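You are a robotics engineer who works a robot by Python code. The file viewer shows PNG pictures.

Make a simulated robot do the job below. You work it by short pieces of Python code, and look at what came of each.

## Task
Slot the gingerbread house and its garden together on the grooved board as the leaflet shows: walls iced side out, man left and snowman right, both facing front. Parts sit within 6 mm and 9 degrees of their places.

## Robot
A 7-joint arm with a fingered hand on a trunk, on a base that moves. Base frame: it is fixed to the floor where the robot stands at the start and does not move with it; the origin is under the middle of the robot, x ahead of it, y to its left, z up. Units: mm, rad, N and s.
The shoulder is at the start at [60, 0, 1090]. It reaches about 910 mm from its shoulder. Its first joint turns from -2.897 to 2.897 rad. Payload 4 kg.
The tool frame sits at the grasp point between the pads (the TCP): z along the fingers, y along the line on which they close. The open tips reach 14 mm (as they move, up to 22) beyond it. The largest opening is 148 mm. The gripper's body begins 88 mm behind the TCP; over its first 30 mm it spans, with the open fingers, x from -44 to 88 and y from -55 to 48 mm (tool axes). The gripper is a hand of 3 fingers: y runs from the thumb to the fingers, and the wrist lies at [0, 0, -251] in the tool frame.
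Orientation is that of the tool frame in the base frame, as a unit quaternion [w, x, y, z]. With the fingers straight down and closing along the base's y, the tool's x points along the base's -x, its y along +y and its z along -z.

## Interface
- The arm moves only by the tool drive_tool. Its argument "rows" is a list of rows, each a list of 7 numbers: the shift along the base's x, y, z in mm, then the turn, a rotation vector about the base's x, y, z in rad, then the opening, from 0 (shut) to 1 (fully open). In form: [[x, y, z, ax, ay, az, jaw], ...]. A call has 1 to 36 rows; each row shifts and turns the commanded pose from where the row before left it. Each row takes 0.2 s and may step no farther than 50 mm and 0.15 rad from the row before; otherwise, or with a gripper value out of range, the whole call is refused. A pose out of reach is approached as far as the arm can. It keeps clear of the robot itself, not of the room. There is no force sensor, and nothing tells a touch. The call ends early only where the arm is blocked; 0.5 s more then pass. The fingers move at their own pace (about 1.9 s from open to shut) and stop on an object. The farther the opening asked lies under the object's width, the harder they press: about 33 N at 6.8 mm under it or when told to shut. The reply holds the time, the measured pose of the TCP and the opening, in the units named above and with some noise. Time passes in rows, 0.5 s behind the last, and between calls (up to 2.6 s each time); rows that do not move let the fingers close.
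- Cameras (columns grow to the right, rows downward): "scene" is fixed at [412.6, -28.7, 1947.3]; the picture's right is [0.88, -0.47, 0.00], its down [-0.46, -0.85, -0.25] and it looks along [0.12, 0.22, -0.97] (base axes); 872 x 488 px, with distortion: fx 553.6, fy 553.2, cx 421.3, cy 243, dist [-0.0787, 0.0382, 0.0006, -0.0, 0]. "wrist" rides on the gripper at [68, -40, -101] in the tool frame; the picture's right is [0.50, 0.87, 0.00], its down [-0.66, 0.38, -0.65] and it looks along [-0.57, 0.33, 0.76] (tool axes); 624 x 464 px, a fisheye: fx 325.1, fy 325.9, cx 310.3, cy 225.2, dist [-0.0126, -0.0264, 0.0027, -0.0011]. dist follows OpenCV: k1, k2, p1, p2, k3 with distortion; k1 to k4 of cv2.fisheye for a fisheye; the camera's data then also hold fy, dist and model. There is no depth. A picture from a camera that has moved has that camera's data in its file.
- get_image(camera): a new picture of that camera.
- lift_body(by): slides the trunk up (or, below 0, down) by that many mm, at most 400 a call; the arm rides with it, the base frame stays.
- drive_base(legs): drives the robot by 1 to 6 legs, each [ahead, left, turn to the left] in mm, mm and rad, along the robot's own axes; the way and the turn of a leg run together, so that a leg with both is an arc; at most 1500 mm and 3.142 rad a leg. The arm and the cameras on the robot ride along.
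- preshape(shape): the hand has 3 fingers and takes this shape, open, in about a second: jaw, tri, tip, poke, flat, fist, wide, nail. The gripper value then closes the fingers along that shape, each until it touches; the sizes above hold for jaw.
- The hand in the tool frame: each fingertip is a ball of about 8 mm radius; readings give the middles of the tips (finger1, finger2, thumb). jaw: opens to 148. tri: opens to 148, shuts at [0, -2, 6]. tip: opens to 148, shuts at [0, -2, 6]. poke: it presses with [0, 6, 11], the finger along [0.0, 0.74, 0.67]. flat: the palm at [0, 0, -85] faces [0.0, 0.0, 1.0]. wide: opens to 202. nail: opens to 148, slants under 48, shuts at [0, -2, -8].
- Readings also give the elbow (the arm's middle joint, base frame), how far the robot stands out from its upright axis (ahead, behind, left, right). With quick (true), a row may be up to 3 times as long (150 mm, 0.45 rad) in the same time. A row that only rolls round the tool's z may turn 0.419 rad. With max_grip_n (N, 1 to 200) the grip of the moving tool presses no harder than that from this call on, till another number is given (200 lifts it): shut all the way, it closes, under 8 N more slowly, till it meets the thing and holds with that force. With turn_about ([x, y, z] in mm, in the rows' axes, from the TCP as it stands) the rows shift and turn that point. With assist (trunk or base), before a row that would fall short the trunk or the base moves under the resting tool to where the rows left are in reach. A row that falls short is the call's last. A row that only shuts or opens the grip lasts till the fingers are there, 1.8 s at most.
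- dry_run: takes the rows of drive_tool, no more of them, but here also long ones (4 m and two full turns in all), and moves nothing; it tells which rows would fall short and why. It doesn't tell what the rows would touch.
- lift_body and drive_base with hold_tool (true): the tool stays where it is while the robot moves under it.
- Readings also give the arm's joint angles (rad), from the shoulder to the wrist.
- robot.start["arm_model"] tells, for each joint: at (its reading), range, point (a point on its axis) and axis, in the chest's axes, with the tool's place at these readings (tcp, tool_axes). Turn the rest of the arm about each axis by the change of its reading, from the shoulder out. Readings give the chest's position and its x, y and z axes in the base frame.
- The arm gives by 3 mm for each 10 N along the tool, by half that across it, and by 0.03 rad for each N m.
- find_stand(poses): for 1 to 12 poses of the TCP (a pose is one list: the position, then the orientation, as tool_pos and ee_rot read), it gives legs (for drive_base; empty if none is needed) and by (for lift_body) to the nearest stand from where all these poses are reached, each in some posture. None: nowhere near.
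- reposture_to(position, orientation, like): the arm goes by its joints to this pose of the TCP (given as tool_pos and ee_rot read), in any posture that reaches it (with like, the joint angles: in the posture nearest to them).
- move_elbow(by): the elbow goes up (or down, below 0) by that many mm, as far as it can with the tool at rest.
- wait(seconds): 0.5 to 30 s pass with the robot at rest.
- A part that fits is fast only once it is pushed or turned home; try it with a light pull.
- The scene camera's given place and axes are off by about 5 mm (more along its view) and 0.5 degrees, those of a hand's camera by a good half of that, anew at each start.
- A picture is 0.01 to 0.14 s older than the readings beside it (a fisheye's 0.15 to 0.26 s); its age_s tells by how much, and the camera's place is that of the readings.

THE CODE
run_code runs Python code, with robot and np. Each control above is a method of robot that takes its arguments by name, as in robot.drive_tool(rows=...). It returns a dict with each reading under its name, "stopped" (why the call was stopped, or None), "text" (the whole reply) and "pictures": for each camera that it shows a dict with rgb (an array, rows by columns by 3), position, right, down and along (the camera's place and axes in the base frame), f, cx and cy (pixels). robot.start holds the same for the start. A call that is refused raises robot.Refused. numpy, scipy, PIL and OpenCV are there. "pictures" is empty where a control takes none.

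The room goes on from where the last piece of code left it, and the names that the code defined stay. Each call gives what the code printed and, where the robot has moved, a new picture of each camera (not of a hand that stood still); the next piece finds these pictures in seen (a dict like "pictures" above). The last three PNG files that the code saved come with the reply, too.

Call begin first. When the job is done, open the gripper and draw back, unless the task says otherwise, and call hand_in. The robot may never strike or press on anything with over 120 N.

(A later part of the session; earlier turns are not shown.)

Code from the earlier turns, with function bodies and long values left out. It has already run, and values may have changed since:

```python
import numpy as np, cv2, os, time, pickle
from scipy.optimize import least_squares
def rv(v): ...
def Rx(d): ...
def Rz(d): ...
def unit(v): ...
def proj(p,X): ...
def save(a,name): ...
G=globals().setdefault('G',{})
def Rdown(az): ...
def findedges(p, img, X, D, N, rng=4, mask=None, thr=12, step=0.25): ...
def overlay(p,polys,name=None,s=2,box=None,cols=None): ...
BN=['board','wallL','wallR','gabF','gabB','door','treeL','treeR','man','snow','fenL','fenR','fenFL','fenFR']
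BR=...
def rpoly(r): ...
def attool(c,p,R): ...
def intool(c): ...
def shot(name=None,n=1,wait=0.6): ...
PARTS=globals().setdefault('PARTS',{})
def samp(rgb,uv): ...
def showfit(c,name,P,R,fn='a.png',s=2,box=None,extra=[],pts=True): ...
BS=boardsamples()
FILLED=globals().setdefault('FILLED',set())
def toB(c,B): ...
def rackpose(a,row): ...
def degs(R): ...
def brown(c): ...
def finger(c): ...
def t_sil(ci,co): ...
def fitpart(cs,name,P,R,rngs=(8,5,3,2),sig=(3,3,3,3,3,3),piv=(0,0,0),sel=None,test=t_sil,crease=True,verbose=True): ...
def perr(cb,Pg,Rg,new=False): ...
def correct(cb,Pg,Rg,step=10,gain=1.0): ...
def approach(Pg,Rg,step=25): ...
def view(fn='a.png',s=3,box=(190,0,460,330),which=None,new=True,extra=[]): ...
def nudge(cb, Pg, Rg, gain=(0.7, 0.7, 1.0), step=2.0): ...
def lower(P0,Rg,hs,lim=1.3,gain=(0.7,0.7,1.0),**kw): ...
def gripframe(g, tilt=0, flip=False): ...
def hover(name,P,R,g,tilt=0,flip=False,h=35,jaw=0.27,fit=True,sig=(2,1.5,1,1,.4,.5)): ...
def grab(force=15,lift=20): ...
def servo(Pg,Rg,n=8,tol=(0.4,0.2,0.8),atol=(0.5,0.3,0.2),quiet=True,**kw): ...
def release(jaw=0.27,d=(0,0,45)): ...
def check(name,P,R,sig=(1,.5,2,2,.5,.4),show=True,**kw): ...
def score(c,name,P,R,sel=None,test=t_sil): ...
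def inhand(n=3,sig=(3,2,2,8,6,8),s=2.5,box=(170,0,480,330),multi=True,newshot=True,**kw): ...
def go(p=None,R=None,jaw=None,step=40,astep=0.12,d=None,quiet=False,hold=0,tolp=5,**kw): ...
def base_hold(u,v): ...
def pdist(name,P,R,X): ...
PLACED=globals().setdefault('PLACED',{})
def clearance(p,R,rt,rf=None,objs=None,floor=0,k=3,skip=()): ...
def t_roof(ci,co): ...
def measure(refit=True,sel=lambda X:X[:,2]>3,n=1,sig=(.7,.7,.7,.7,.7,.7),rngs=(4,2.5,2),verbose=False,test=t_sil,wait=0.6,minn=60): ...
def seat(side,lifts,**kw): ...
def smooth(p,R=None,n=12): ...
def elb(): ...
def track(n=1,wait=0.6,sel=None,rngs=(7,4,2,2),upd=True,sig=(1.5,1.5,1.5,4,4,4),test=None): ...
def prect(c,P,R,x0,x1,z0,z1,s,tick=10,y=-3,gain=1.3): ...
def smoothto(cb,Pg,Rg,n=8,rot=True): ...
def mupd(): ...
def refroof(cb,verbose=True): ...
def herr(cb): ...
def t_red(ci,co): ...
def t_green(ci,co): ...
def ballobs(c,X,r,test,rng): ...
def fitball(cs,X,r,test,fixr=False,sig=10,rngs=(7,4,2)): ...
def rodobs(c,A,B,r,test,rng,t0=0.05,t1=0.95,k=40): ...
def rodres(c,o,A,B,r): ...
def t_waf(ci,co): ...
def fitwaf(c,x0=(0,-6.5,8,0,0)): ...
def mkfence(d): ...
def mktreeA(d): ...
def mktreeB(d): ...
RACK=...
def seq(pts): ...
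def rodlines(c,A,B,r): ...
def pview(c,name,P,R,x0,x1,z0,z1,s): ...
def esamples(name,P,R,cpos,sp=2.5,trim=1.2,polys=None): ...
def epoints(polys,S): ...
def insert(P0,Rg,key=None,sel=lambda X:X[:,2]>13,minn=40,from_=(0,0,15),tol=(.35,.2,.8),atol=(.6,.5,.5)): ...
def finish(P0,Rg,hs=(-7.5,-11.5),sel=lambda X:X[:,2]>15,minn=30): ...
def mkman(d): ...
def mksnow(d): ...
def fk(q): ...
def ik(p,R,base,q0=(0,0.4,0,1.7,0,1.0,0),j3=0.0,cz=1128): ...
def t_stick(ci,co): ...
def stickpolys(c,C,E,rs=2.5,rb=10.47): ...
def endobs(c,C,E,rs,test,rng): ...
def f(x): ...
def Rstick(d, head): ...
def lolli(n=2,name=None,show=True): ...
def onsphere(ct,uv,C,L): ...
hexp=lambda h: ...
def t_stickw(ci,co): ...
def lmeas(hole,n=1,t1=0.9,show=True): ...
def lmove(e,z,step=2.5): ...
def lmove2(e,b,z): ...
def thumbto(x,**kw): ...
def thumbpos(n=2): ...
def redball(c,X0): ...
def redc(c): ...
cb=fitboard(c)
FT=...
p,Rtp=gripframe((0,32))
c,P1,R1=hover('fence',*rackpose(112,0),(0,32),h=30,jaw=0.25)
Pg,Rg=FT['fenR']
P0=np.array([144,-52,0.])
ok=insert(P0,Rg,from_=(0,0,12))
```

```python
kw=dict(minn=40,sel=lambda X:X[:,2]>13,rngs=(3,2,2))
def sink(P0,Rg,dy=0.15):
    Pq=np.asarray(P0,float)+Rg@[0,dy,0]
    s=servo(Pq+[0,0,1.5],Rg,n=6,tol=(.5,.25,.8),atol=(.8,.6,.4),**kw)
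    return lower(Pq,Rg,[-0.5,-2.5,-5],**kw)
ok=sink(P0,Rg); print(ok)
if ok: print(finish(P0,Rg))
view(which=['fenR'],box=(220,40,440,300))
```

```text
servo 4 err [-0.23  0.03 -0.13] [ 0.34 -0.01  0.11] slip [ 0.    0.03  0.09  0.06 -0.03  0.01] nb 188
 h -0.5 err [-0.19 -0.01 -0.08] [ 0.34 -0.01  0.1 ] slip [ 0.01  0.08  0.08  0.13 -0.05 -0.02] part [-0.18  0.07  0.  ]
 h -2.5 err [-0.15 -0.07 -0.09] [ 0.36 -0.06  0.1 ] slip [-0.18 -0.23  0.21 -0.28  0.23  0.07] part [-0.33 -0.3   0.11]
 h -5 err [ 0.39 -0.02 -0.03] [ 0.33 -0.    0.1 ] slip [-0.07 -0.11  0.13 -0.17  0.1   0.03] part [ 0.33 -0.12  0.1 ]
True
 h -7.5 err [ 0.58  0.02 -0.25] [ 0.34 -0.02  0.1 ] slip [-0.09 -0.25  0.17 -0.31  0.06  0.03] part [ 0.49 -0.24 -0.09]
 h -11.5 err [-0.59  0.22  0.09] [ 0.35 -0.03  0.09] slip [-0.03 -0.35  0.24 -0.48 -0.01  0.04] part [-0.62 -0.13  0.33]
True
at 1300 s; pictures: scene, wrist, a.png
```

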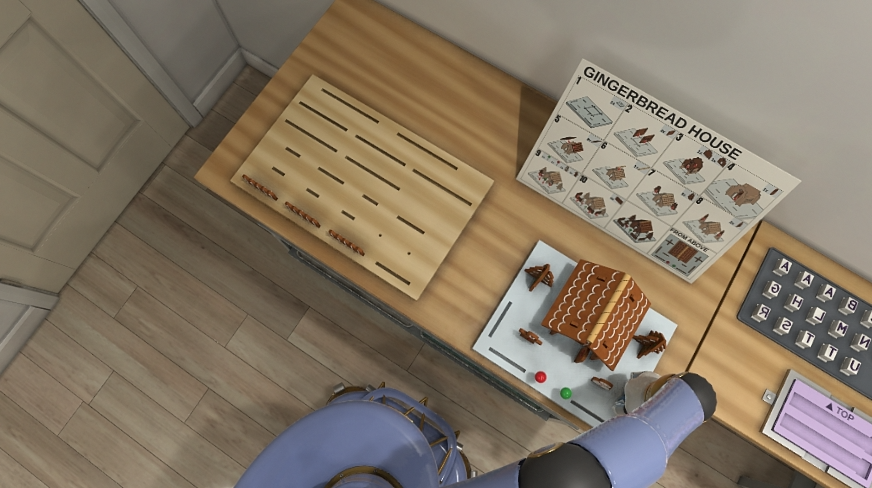

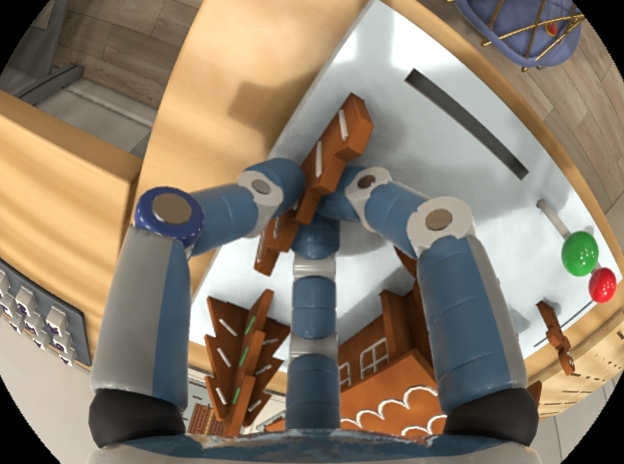

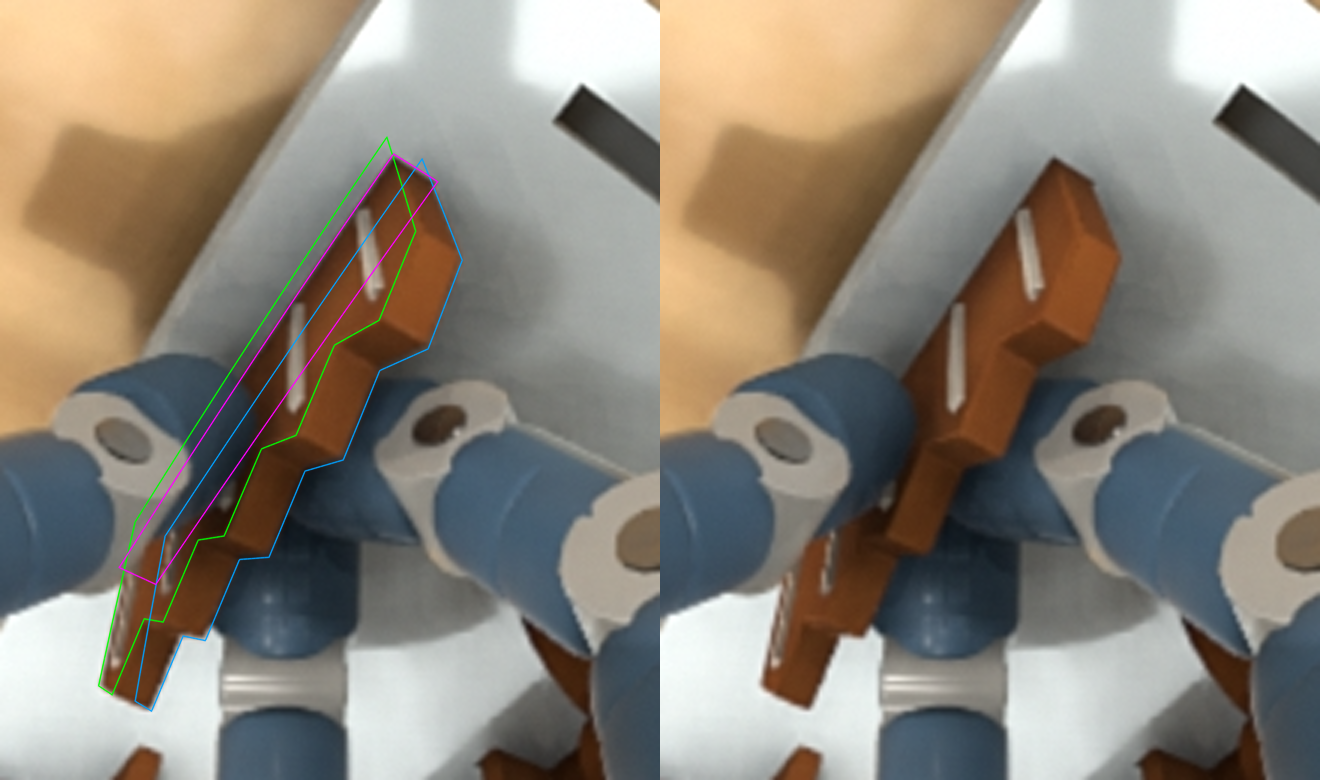

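```python
release(0.22,(0,0,40)); FILLED.add('fenR')
Pq,Rq=check('fence',*FT['fenR'],sig=(1,.5,2,2,.5,.4)); PLACED['fenR']=('fence',Pq,Rq); RACK.pop('fen4')
go([228,-110,1000],step=25,quiet=True)
go([0,-145,1000],Rdown(110),quiet=True)
go([-290,-115,1000],Rdown(90),quiet=True)
c,P1,R1=hover('fence',*rackpose(2,0),(0,32),h=30,jaw=0.25)
showfit(c,'fence',P1,R1,'b.png',3,(200,60,440,300))
```

```text
fit fence n 69 in 61 med 0.23 x [-0.26  0.02 -0.44 -0.19 -0.1  -0.26] sd [0.29 0.38 0.37 0.45 0.32 0.13]
placed [143.98 -52.26 -12.44] [-0.19 -0.1  -0.26]
fit fence n 55 in 52 med 0.20 x [-1.22 -0.76 -1.17 -0.17 -0.3  -0.57] sd [0.29 0.26 0.44 0.65 0.29 0.16]
seen at [-399.48 -113.16  846.83] d [-1.07 -0.84 -1.17]
at 1311 s; pictures: scene, wrist, a.png, b.png
```

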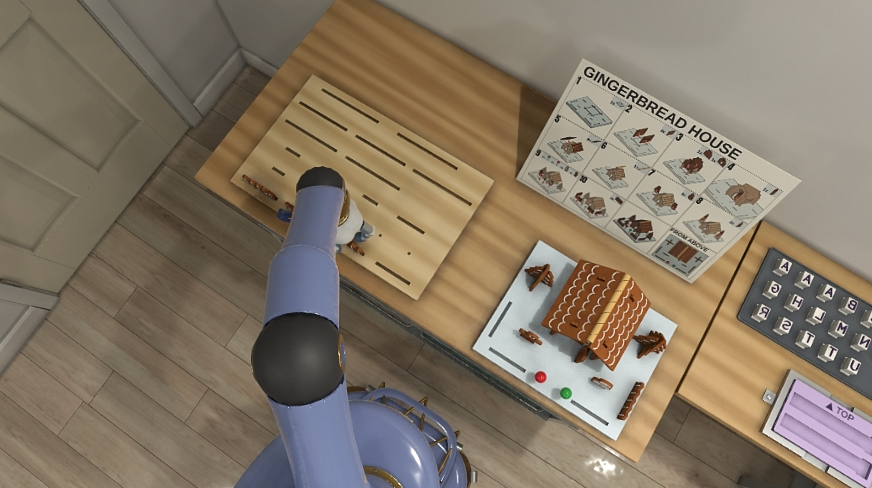

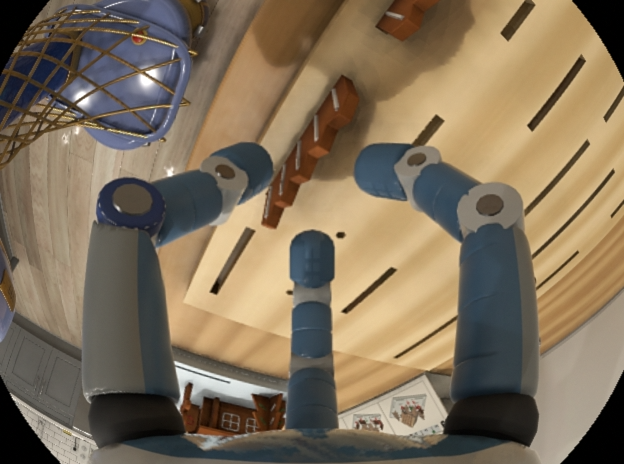

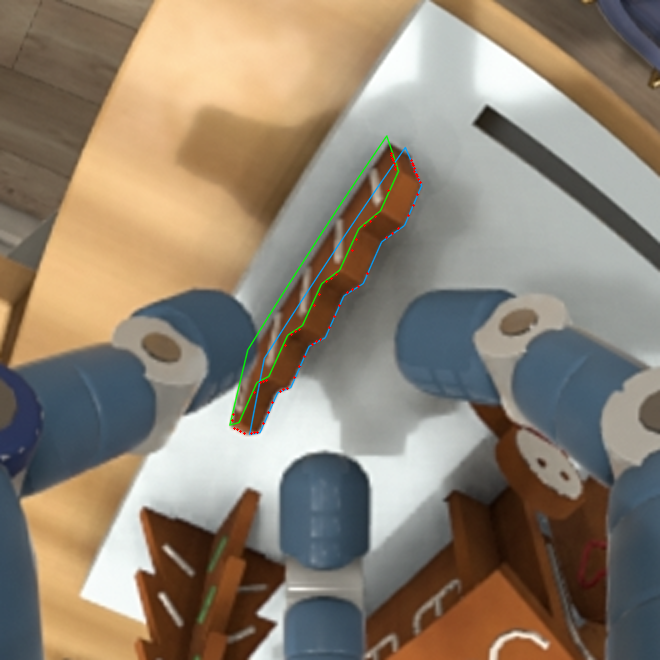

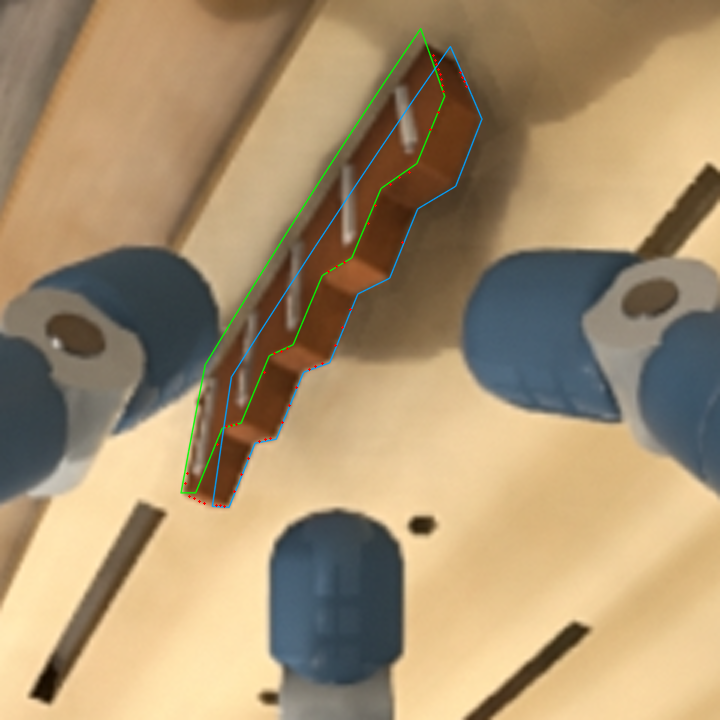

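```python
grab(15,lift=22)
go([G['p'][0],G['p'][1],990],step=25,quiet=True)
go([0,-145,990],Rdown(90),quiet=True)
go([175,-143,990],Rdown(89),quiet=True)
Pg,Rg=FT['fenFR']; approach(np.array(Pg)+[0,0,40],Rg)
print(G['r']['joint angles'])
inhand(s=3,box=(200,40,440,300))
cb=measure(**kw); print(cb['nin'],cb['bx'],perr(cb,np.array(Pg)+[0,0,40],Rg))
```

```text
grip 6.8 [[5.5, 5.0, 4.5], [-4.9, 5.6, 3.8], [-0.1, -11.5, 6.2]]
[0.408, 0.576, -0.283, 1.864, 0.222, 0.733, -0.794]
6.8 [[5.5, 5.0, 4.5], [-4.9, 5.6, 3.8], [-0.1, -11.5, 6.2]]
scores [45, 45, 45, 45, 45, 44]
fit fence n 74 in 71 med 0.13 x [ 0.02  0.09 -0.05 -0.12  0.04  0.04] sd [0.09 0.08 0.21 0.1  0.18 0.11]
grip point in tool [ 0.65 -3.65  4.78] turn [3.77 0.39 1.14]
board fit doubtful 41 [  5.02  -0.88 -11.81   2.52  -0.02   0.02]
Traceback (most recent call last):
  File "code160", line 8, in <module>
    cb=measure(**kw); print(cb['nin'],cb['bx'],perr(cb,np.array(Pg)+[0,0,40],Rg))
RuntimeError: board
at 1323 s; pictures: scene, wrist, a.png
```

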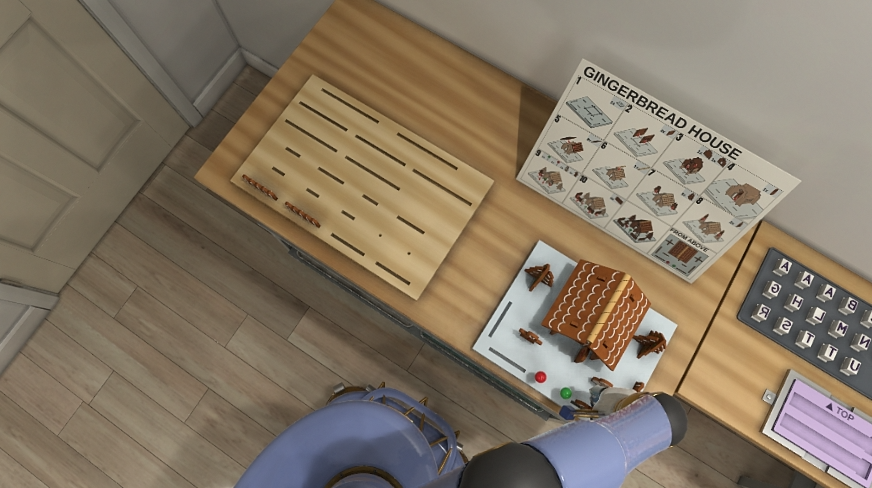

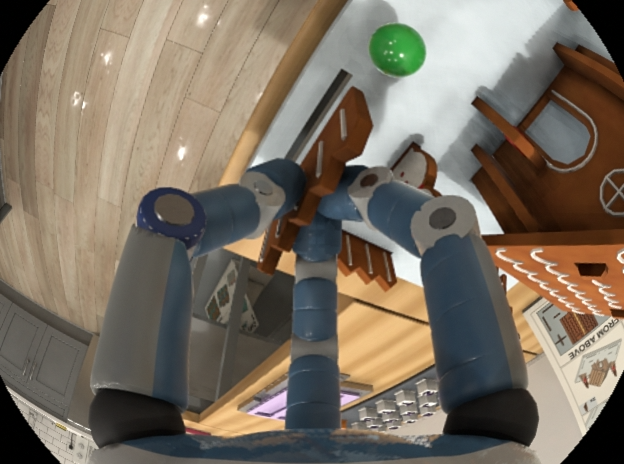

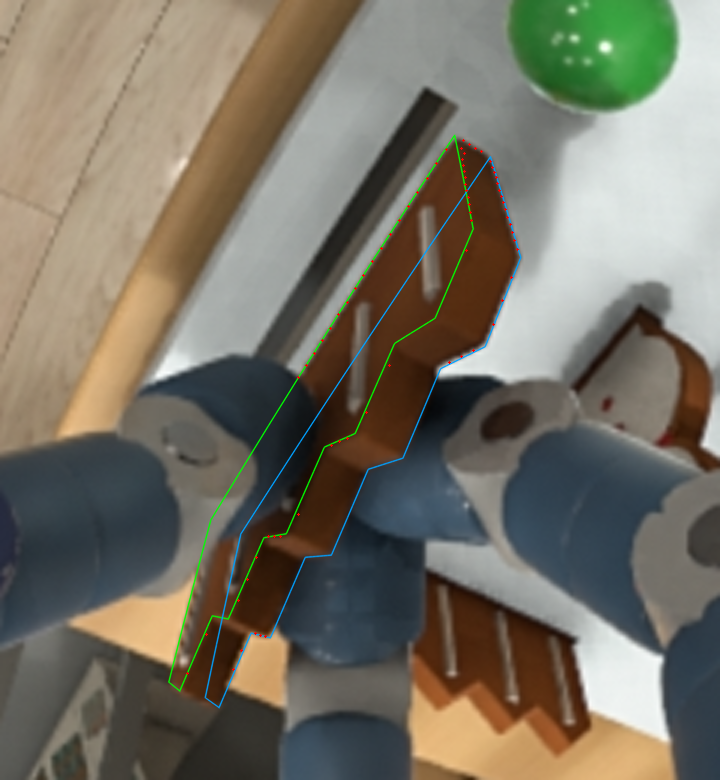

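```python
src='''
def fitboard(c,B=None,rngs=(4,3,2,2),verbose=True,sig=(1.,1.,.7,.15,.15,.2)):
    B=G['B'] if B is None else B; c0=toB(c,B); X,D,N,idx=BS
    k=~np.isin(idx,[BN.index(f) for f in FILLED]); X,D,N,idx=X[k],D[k],N[k],idx[k]; x=np.zeros(6)
    def cam(x): return attool(c,c0['P']+x[:3],rv(np.radians(x[3:]))@c0['R'])
    img=c['rgb'][...,2].astype(float)
    for rng in rngs:
        ok,e,n,g=findedges(cam(x),img,X,D,N,rng,None,thr=8)
        co=samp(c['rgb'],e-2.5*n); ci=samp(c['rgb'],e+2.0*n)
        ok&=(co.min(1)>100)&(co.max(1)-co.min(1)<0.13*co.max(1))&(co[:,2]>0.97*co[:,0])&(ci[:,2]<1.25*ci[:,0])
        ok&=(idx==0)|(ci[:,0]<1.25*ci[:,2])
        fs=max(1.0,rng/2.)
        def raw(x): return (np.sum((proj(cam(x),X[ok])-e[ok])*n[ok],1)+0.24)/0.4
        def res(x):
            a=raw(x); return np.concatenate([np.sign(a)*fs*np.sqrt(np.log1p((a/fs)**2)),x/np.array(sig)])
        s=least_squares(res,x); x=s.x
    f=raw(x)*.4; sd=np.sqrt(np.diag(np.linalg.inv(s.jac.T@s.jac)))
    if verbose: print('board n',len(f),'in',int((abs(f)<.6).sum()),'med %.2f'%np.median(abs(f)),'x',x,'sd',sd[:3])
    q=cam(x); q['nin']=int((abs(f)<.6).sum()); q['bx']=x; q['be']=e[ok]
    return q
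'''
fitboard0=fitboard; exec(src); open('lib21.py','w').write(src)
c=G['c']; cb=fitboard(c)
a=overlay(cb,[rpoly(BR[0]),rpoly(BR[BN.index('fenFR')])],None,2.5,(200,0,560,340))
for e in cb['be']: cv2.circle(a,tuple(np.round((e-[200,0]+.5)*2.5-.5).astype(int)),2,(255,0,0),-1)
save(a,'a.png')
```

```text
board n 49 in 49 med 0.05 x [-0.08 -1.26  0.16  0.02 -0.01  0.12] sd [0.46 0.09 0.44]
at 1323 s; pictures: a.png
```

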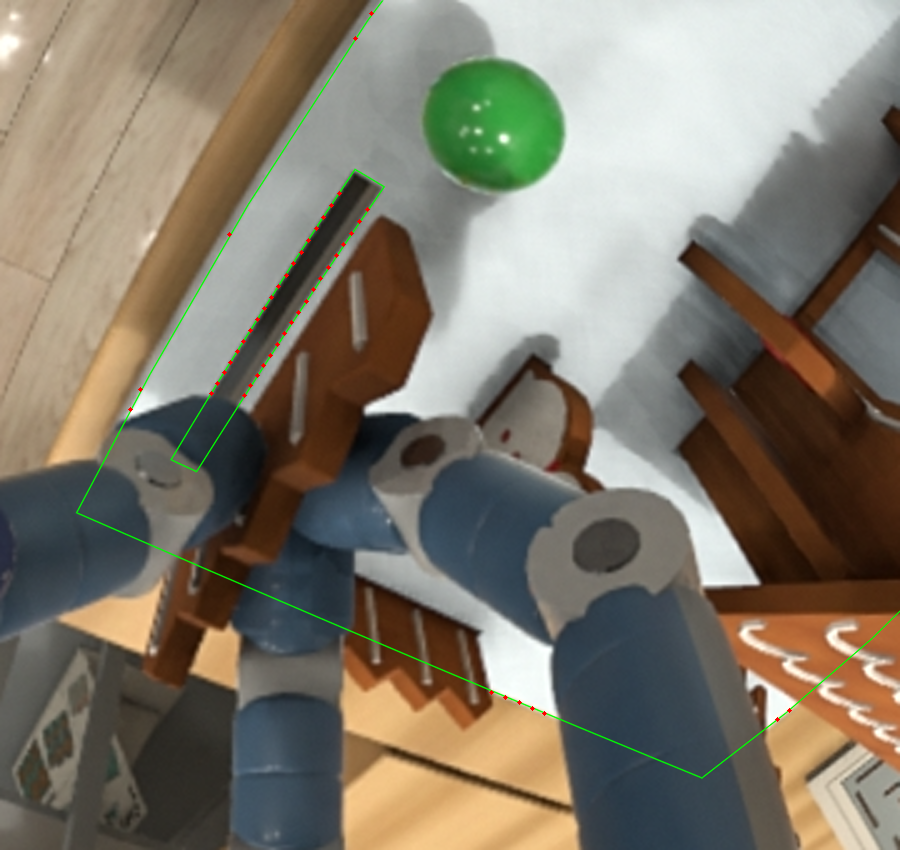

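```python
src=src.replace("    for rng in rngs:\n","    lm=[(Xb,balldir(c0,Xb,tb)) for Xb,tb in G.get('balls',[])]; lm=[l for l in lm if l[1] is not None]\n    for rng in rngs:\n",1)
src=src.replace("x/np.array(sig)])\n        s=","x/np.array(sig)]+[np.cross(cam(x)['R']@dv,Xb-cam(x)['position'])/0.07 for Xb,dv in lm])\n        s=")
src+='''
def balldir(c,X,test):
    # direction to the ball's middle, in tool axes
    uv=proj(c,X)
    if not(30<uv[0]<594 and 32<uv[1]<430): return None
    x=np.array(X,float); d0=np.linalg.norm(x-c['position']); r=10.9
    for rng in (6,3,2):
        o=ballobs(c,x,r,test,rng)
        if len(o)<20: return None
        s=least_squares(lambda y:np.concatenate([(np.linalg.norm(np.cross(o,y[:3]-c['position']),axis=1)-y[3])/.1,[np.linalg.norm(y[:3]-c['position'])-d0]]),[*x,r],loss='soft_l1'); x,r=s.x[:3],s.x[3]
    return c['R'].T@unit(x-c['position'])
def ballmark(cb,X,test):
    dv=cb['R']@balldir(cb,np.array(X,float),test); return cb['position']+dv*(41.6-cb['position'][2])/dv[2]
'''
exec(src); open('lib21.py','w').write(src)
G['balls']=[]
marks=[ballmark(cb,[27,-108.1,41.6],t_green)]; print(marks)
P0=np.array([92,-112,0.])
kw['minn']=8
for h in (20,14):
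    correct(cb,P0+[0,0,h],Rg); cb=measure(n=2,**kw); print(cb['nin'],cb['bx'],perr(cb,P0+[0,0,h],Rg),G['slip']); marks.append(ballmark(cb,[27,-108.1,41.6],t_green)); print(marks[-1])
a=overlay(cb,[rpoly(BR[0]),rpoly(BR[BN.index('fenFR')])],None,2.5,(200,0,560,340))
for e in cb['be']: cv2.circle(a,tuple(np.round((e-[200,0]+.5)*2.5-.5).astype(int)),2,(255,0,0),-1)
save(a,'a.png')
```

```text
[array([  26.71, -109.95,   41.6 ])]
22 [-0.06  0.1  -0.84 -0.07  0.01 -0.11] (array([-0.12,  1.2 ,  0.04]), array([0.14, 0.04, 0.09])) [ 0.24  0.15 -0.21  0.08 -0.19 -0.02]
[  26.43 -109.03   41.6 ]
12 [ 0.21  0.01 -0.25 -0.06 -0.    0.  ] (array([-0.16,  0.29, -0.24]), array([ 0.14, -0.02,  0.21])) [ 0.27  0.1  -0.07  0.04 -0.31 -0.02]
[  26.67 -108.78   41.6 ]
at 1326 s; pictures: scene, wrist, a.png
```

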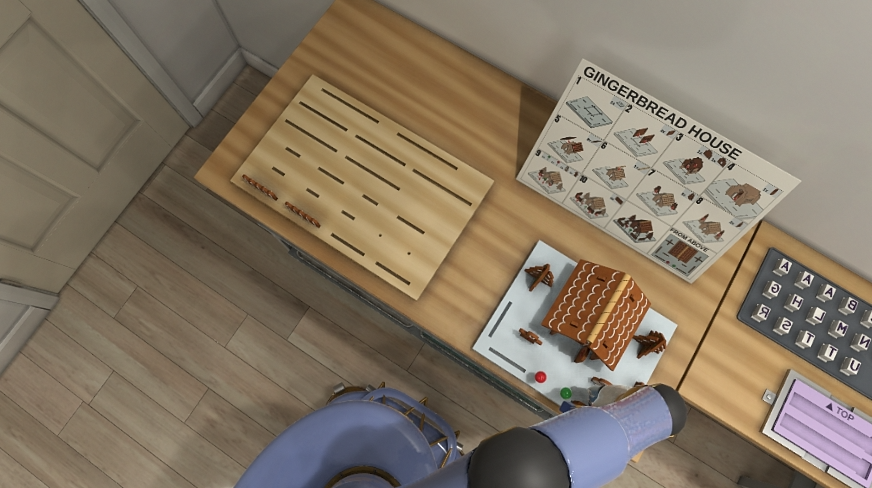

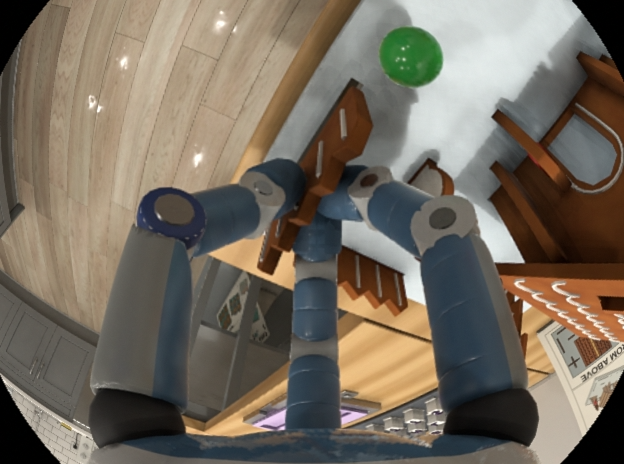

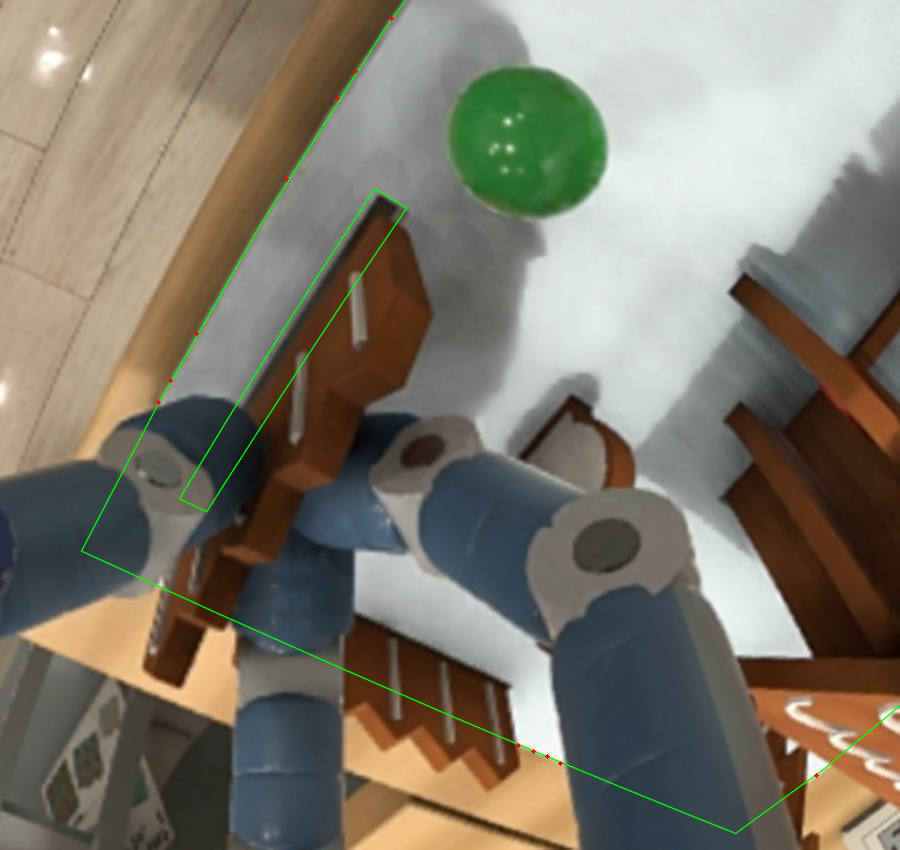

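```python
src=src.replace("X,D,N,idx=X[k],D[k],N[k],idx[k]; x=","k&=~((idx==0)&(X[:,1]<-129)&(-175<c0['position'][1]<-125)); X,D,N,idx=X[k],D[k],N[k],idx[k]; x=")
src=src.replace("(co.min(1)>100)","(co.min(1)>85)").replace("(co[:,2]>0.97*co[:,0])","(co[:,2]>0.92*co[:,0])").replace("ok&=(idx==0)|(ci[:,0]<1.25*ci[:,2])","ok&=(idx==0)|(ci[:,0]<1.45*ci[:,2])")
exec(src); open('lib21.py','w').write(src)
def showb(cb,w,box=(200,0,560,340),s=2.5,fn='a.png'):
    a=overlay(cb,[rpoly(BR[0]),rpoly(BR[BN.index(w)])],None,s,box)
    for e in cb['be']: cv2.circle(a,tuple(np.round((e-box[:2]+.5)*s-.5).astype(int)),2,(255,0,0),-1)
    save(a,fn)
G['balls']=[]; cb=fitboard(G['c']); print(ballmark(cb,[27,-109,41.6],t_green))
G['balls']=[(marks[0],t_green)]; cb=fitboard(G['c']); G['cb']=cb
showb(cb,'fenFR',(260,20,460,220),5); print(perr(cb,P0+[0,0,14],Rg))
```

```text
board n 18 in 18 med 0.04 x [-0.02 -1.11 -0.06 -0.01 -0.    0.01] sd [0.54 0.1  0.52]
[  26.44 -109.84   41.6 ]
board n 19 in 19 med 0.06 x [ 0.24 -1.1  -0.21  0.01  0.    0.08] sd [0.07 0.09 0.43]
(array([-0.12, -0.77, -0.2 ]), array([ 0.2 , -0.01,  0.28]))
at 1326 s; pictures: a.png
```

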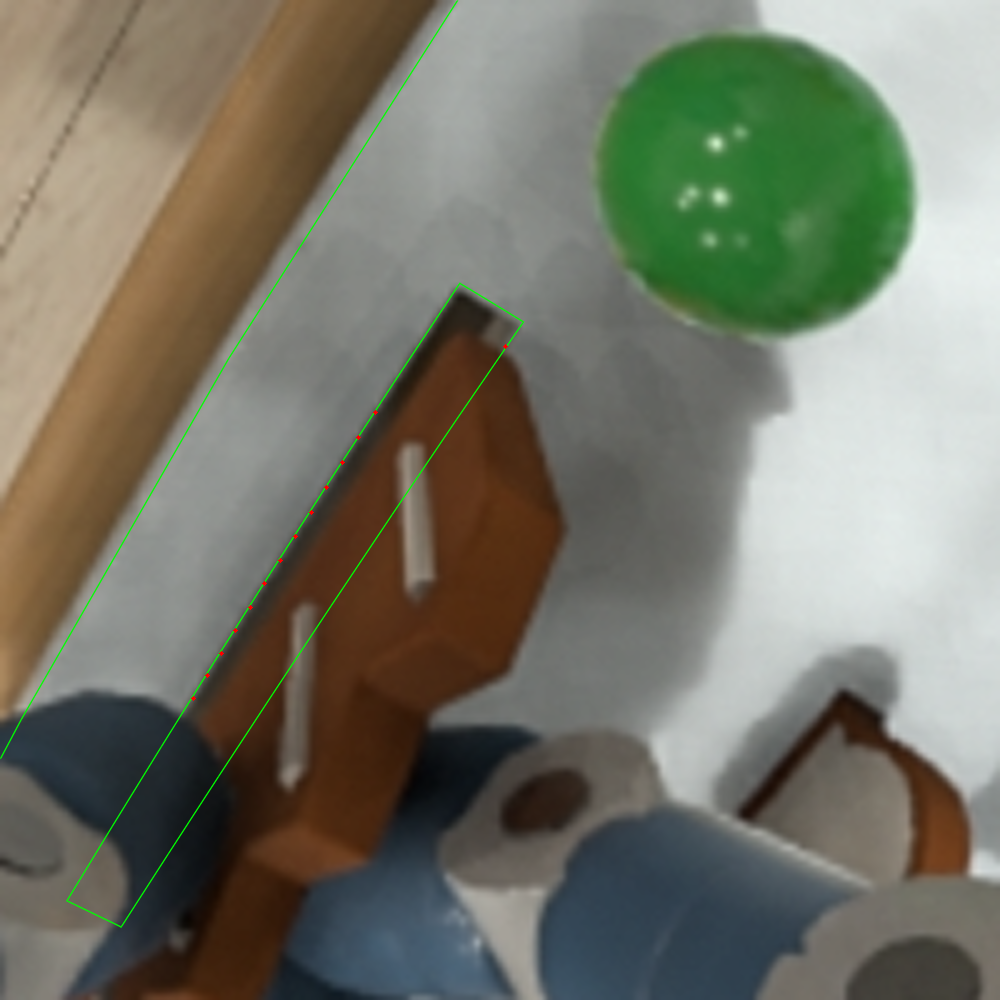

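```python
kw['minn']=0
correct(cb,P0+[0,0.1,6],Rg); cb=measure(**kw); print(cb['nin'],cb['bx'],perr(cb,P0+[0,0,6],Rg))
nudge(cb,P0+[0,0.15,1.5],Rg,(.8,.8,1))
ok=sink(P0,Rg); print(ok,G['cb']['nin'],G['cb']['bx'])
if ok: print(lower(P0,Rg,(-8,-11.5),minn=0,sel=lambda X:X[:,2]>15,rngs=(3,2,2)))
view(which=['fenFR'],box=(220,40,440,300))
```

```text
6 [-0.01 -0.75  0.19  0.08 -0.01  0.06] (array([-0.48,  0.28, -0.75]), array([-0.07,  0.39, -0.31]))
 servo 0 err [ 0.1  -0.24  0.2 ] [-0.03  0.43 -0.29] slip [ 0.04  0.32 -0.01  0.27  0.19 -0.16] nb 8
 h -0.5 err [ 0.05 -0.19  0.49] [-0.03  0.48 -0.29] slip [ 0.12  0.38 -0.07  0.32  0.13 -0.19] part [0.17 0.18 0.41]
 h -2.5 err [ 0.1   0.03 -0.18] [-0.09  0.4  -0.28] slip [ 0.09  0.46 -0.06  0.44  0.18 -0.19] part [ 0.2   0.49 -0.24]
 h -5 err [-0.07  0.05  0.17] [-0.07  0.45 -0.29] slip [ 0.03  0.36  0.    0.32  0.17 -0.2 ] part [-0.03  0.41  0.17]
True 8 [-0.14 -1.11 -0.66  0.01  0.03  0.05]
 h -8 err [-0.15  0.1  -0.17] [-0.13  0.45 -0.34] slip [-0.26  0.41  0.27  0.48  0.26 -0.18] part [-0.41  0.52  0.09]
 h -11.5 err [-0.11  0.28  0.34] [-0.04  0.48 -0.27] slip [-0.25  0.43  0.25  0.5   0.27 -0.13] part [-0.36  0.71  0.59]
True
at 1335 s; pictures: scene, wrist, a.png
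```

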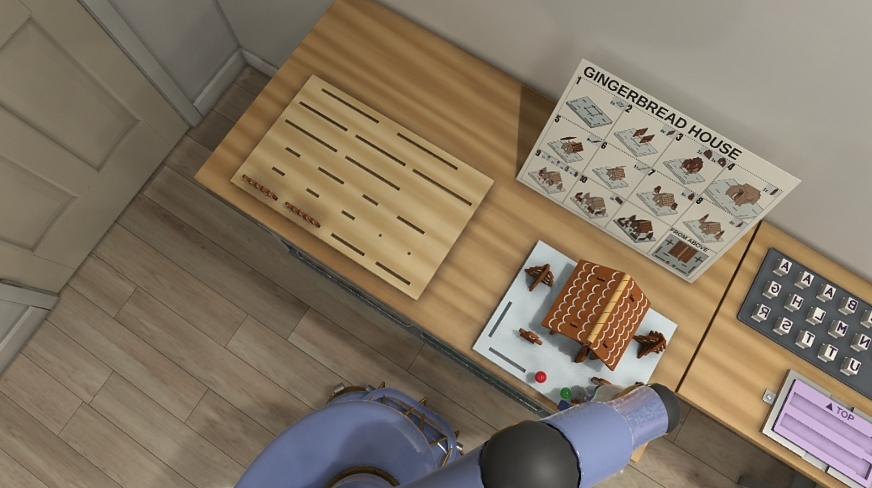

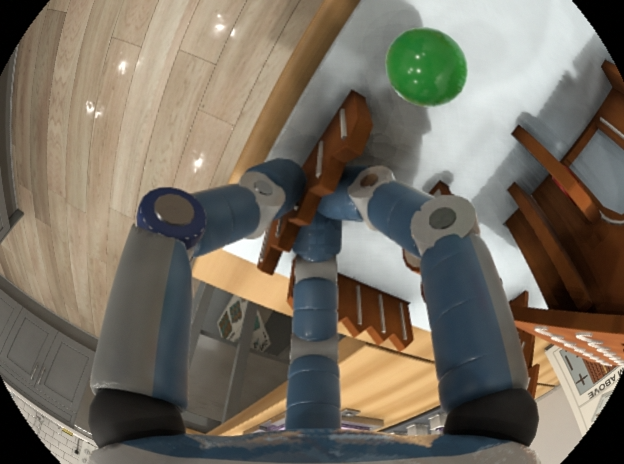

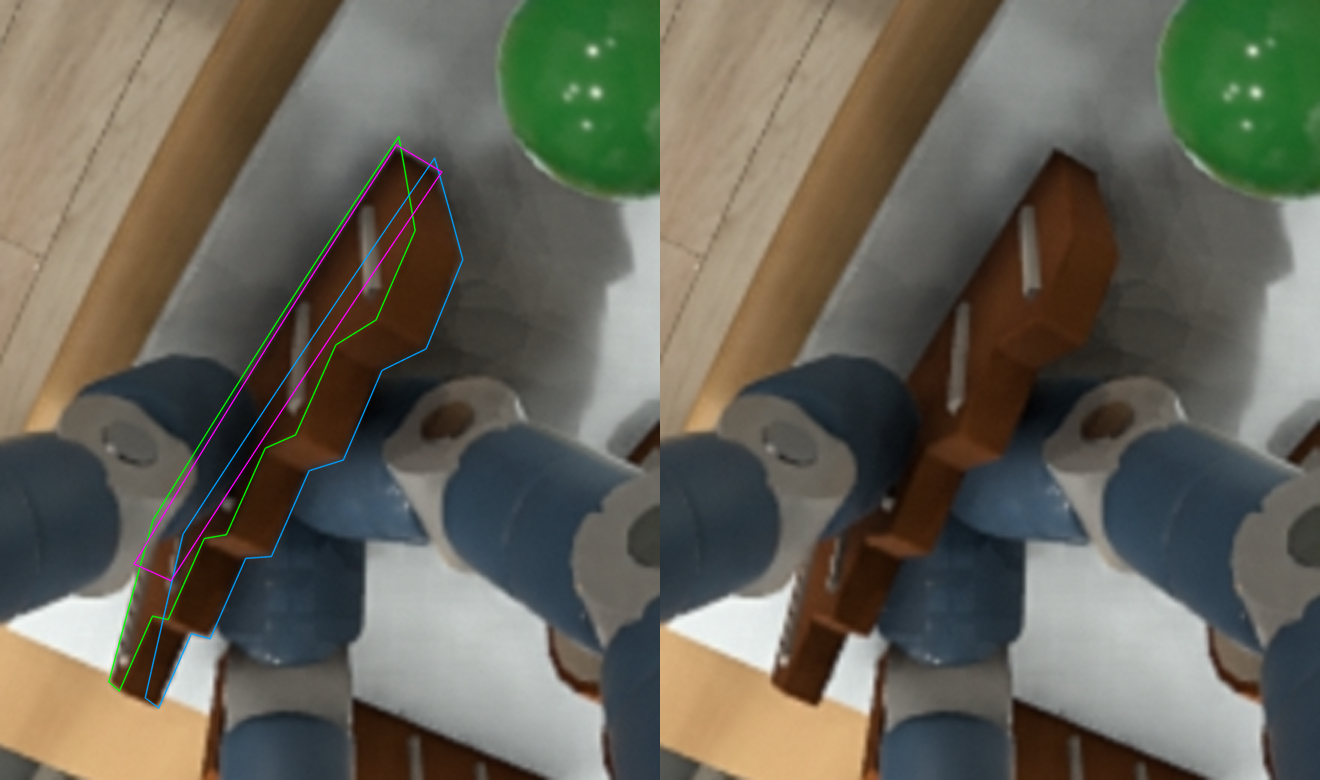

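```python
release(0.2,(0,0,42)); FILLED.add('fenFR')
Pq,Rq=check('fence',*FT['fenFR'],sig=(1,.5,2,2,.5,.4)); PLACED['fenFR']=('fence',Pq,Rq); RACK.pop('fen3')
go([175,-143,990],Rdown(89),step=25,quiet=True)
go([0,-145,990],Rdown(90),quiet=True)
go([-400,-115,990],Rdown(90),quiet=True)
c,P1,R1=hover('fence',*rackpose(-108.5,0),(0,32),h=30,jaw=0.25)
showfit(c,'fence',P1,R1,'b.png',3,(200,60,440,300))
```

```text
fit fence n 64 in 62 med 0.16 x [ 0.21  0.27 -0.66  0.21 -0.48 -0.06] sd [0.32 0.37 0.41 0.43 0.33 0.13]
placed [  92.21 -111.73  -12.66] [ 0.21 -0.48 -0.06]
fit fence n 52 in 49 med 0.22 x [-0.11  0.54 -0.08  0.05 -0.12 -0.46] sd [0.32 0.26 0.48 0.67 0.3  0.17]
seen at [-508.95 -110.88  847.92] d [-0.04  0.57 -0.08]
at 1346 s; pictures: scene, wrist, a.png, b.png
```

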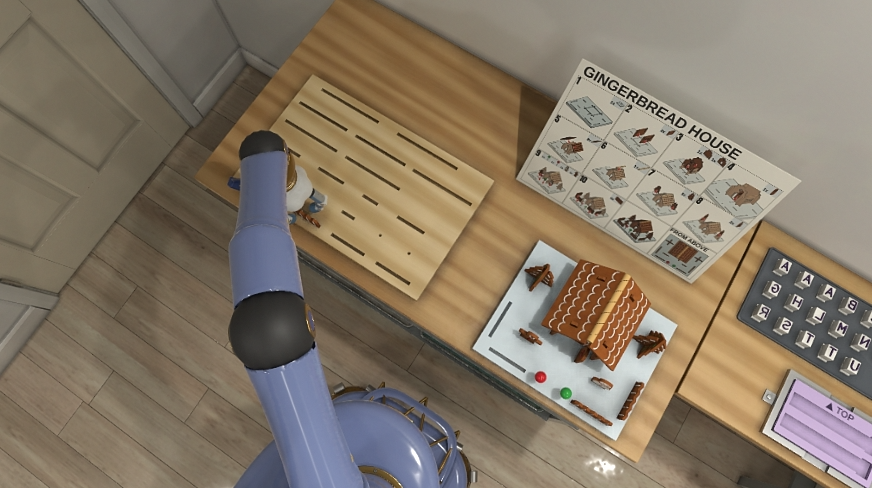

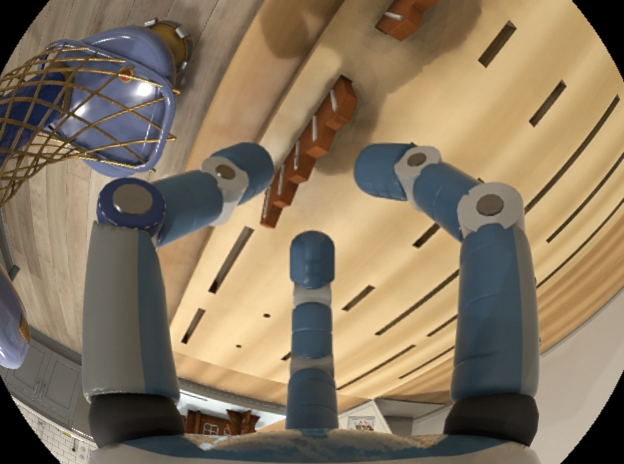

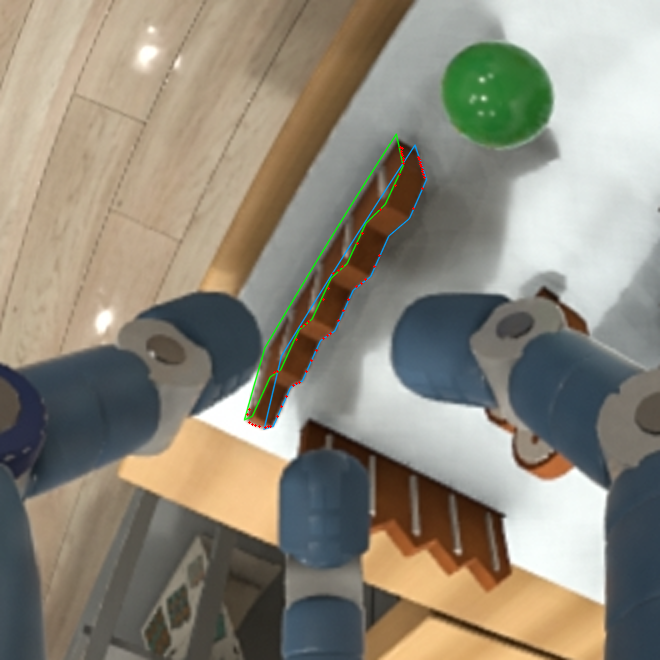

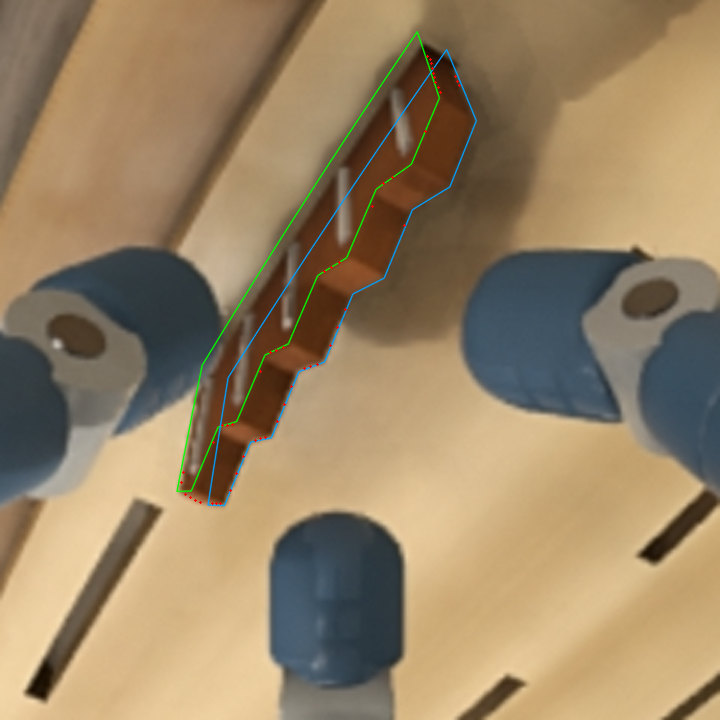

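```python
G['balls']=[]
grab(15,lift=22)
go([G['p'][0],G['p'][1],975],step=25,quiet=True)
go([-10,-140,975],Rdown(89),quiet=True)
Pg,Rg=FT['fenFL']; approach(np.array(Pg)+[0,0,40],Rg)
print(G['r']['joint angles'])
inhand(s=3,box=(200,40,440,300))
cb=measure(**kw); print(cb['nin'],cb['bx'],perr(cb,np.array(Pg)+[0,0,40],Rg))
showb(cb,'fenFL',fn='b.png')
```

```text
grip 7.9 [[5.2, 4.0, 4.5], [-5.9, 4.3, 3.8], [-0.3, -12.5, 4.2]]
[0.068, 0.405, -0.173, 2.154, 0.119, 0.595, -0.304]
7.8 [[5.2, 4.3, 4.0], [-5.9, 4.3, 3.8], [-0.3, -12.5, 4.2]]
scores [47, 46, 46, 42, 38, 38]
fit fence n 64 in 55 med 0.12 x [ 0.14  0.03 -0.38  0.01  0.16 -0.13] sd [0.23 0.18 0.75 0.15 0.23 0.14]
grip point in tool [-2.15 -2.09  9.02] turn [ 2.52  1.41 -0.14]
144 [ 0.15 -0.76 -0.05  0.    0.04 -0.01] (array([-0.33,  3.25, -3.56]), array([ 2.38,  1.38, -0.4 ]))
at 1357 s; pictures: scene, wrist, a.png, b.png
```

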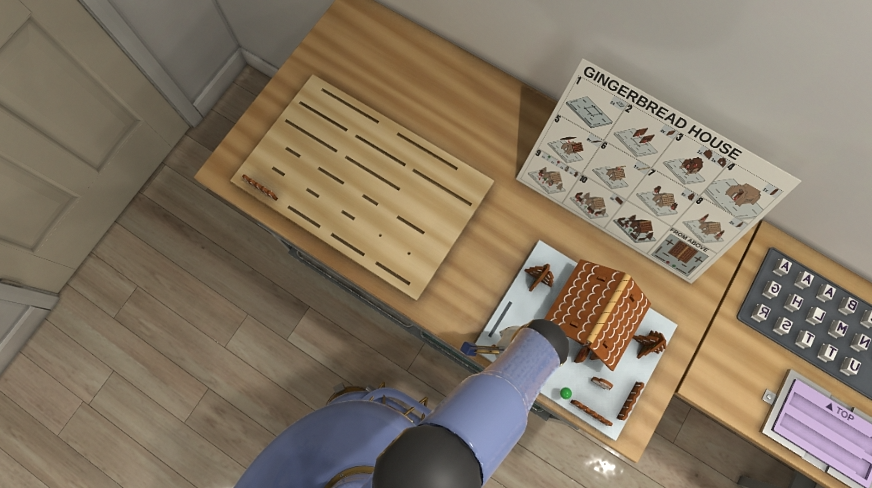

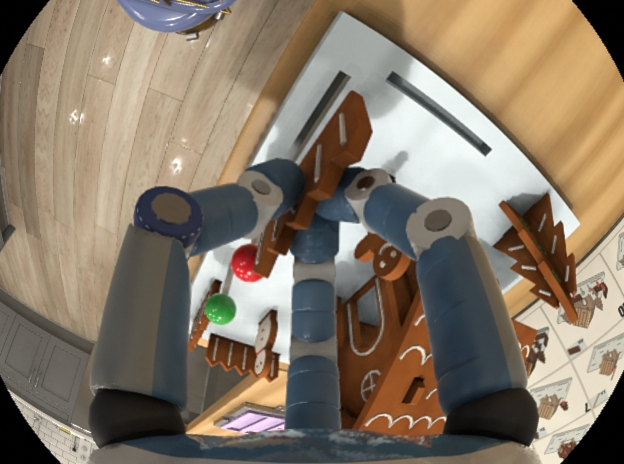

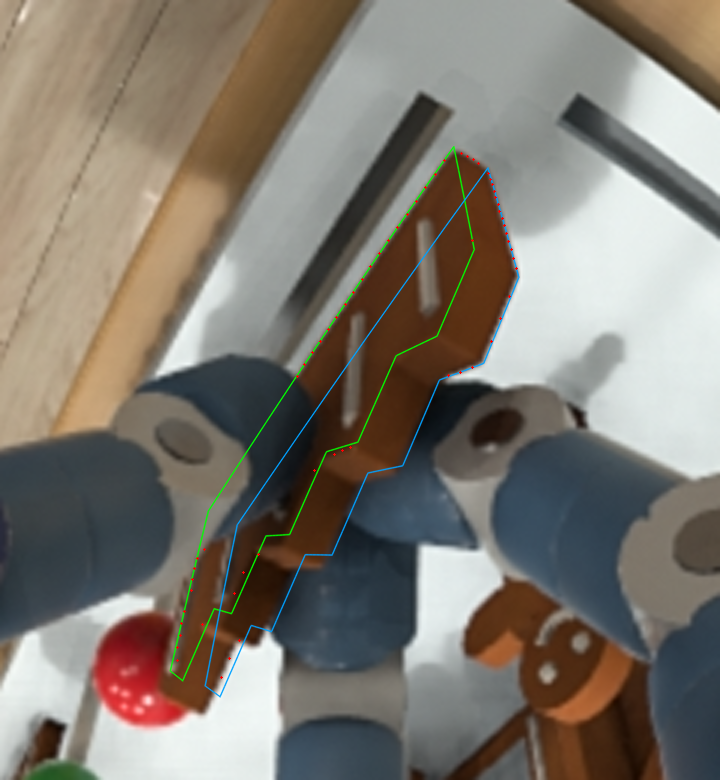

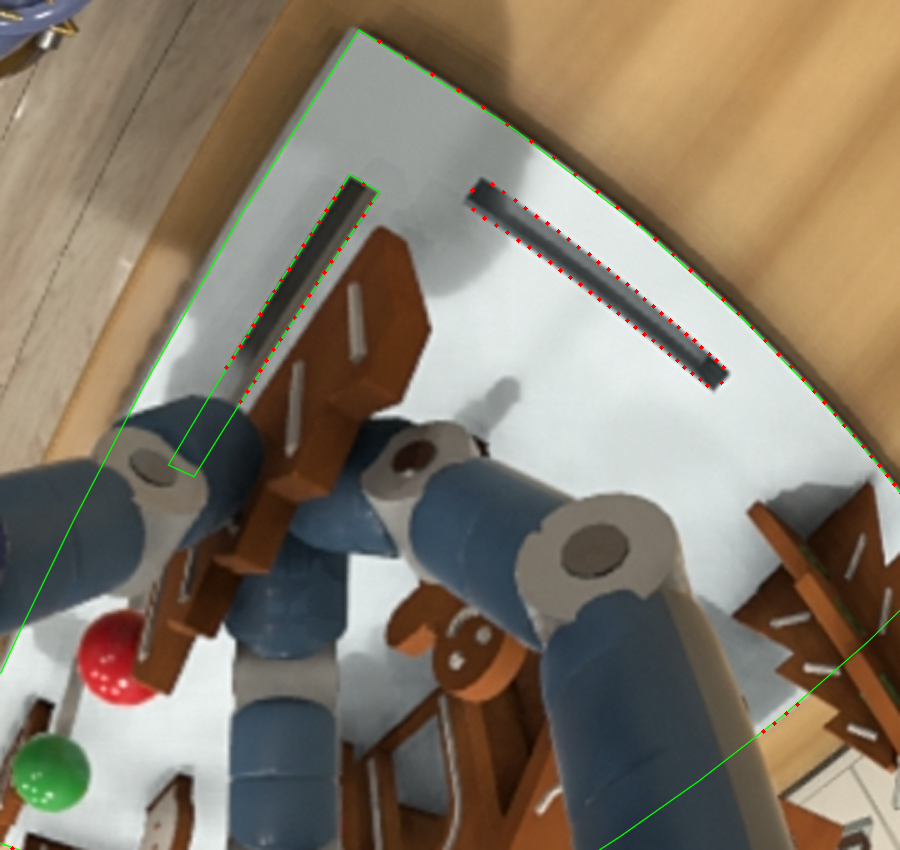

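```python
def t_fen(ci,co): return brown(ci)&(ci[...,0]<3.2*ci[...,1])&(t_sil(ci,co)|finger(co)|((co[...,0]>3.3*co[...,1])&(co[...,0]>1.3*ci[...,0])))
def refen(c,show=True):
    ct=intool(c); piv=G['piv']; res=[]
    for dx in (-2,0,2):
      for a in (0,3):
        R0=G['Rn']@Rx(a); P0_=np.array([dx,-3.9,4.7])-R0@piv
        P,R=fitpart(ct,'fence',P0_,R0,piv=piv,sig=(2,.5,1,3,2,2),rngs=(6,4,2),verbose=False,crease=False,test=t_fen)
        res.append((score(ct,'fence',P,R,test=t_fen),P,R))
    res.sort(key=lambda t:-t[0]); print([round(r[0]) for r in res])
    Pt,Rt=fitpart(ct,'fence',res[0][1],res[0][2],piv=piv,sig=(2,.5,1,3,2,2),rngs=(3,2,2),test=t_fen); G['Pt'],G['Rt']=Pt,Rt
    print('grip point in tool',Pt+Rt@piv,'turn',degs(G['Rn'].T@Rt))
    if show: showfit(ct,'fence',Pt,Rt,s=3.5,box=(220,60,420,300))
c=shot(None,3); G['c']=c; refen(c)
```

```text
[59, 59, 59, 59, 59, 57]
fit fence n 79 in 77 med 0.13 x [ 0.    0.02 -0.04 -0.02 -0.    0.01] sd [0.08 0.06 0.15 0.09 0.16 0.09]
grip point in tool [-0.78 -4.11  3.66] turn [ 3.62  0.32 -0.43]
at 1358 s; pictures: scene, wrist, a.png
```

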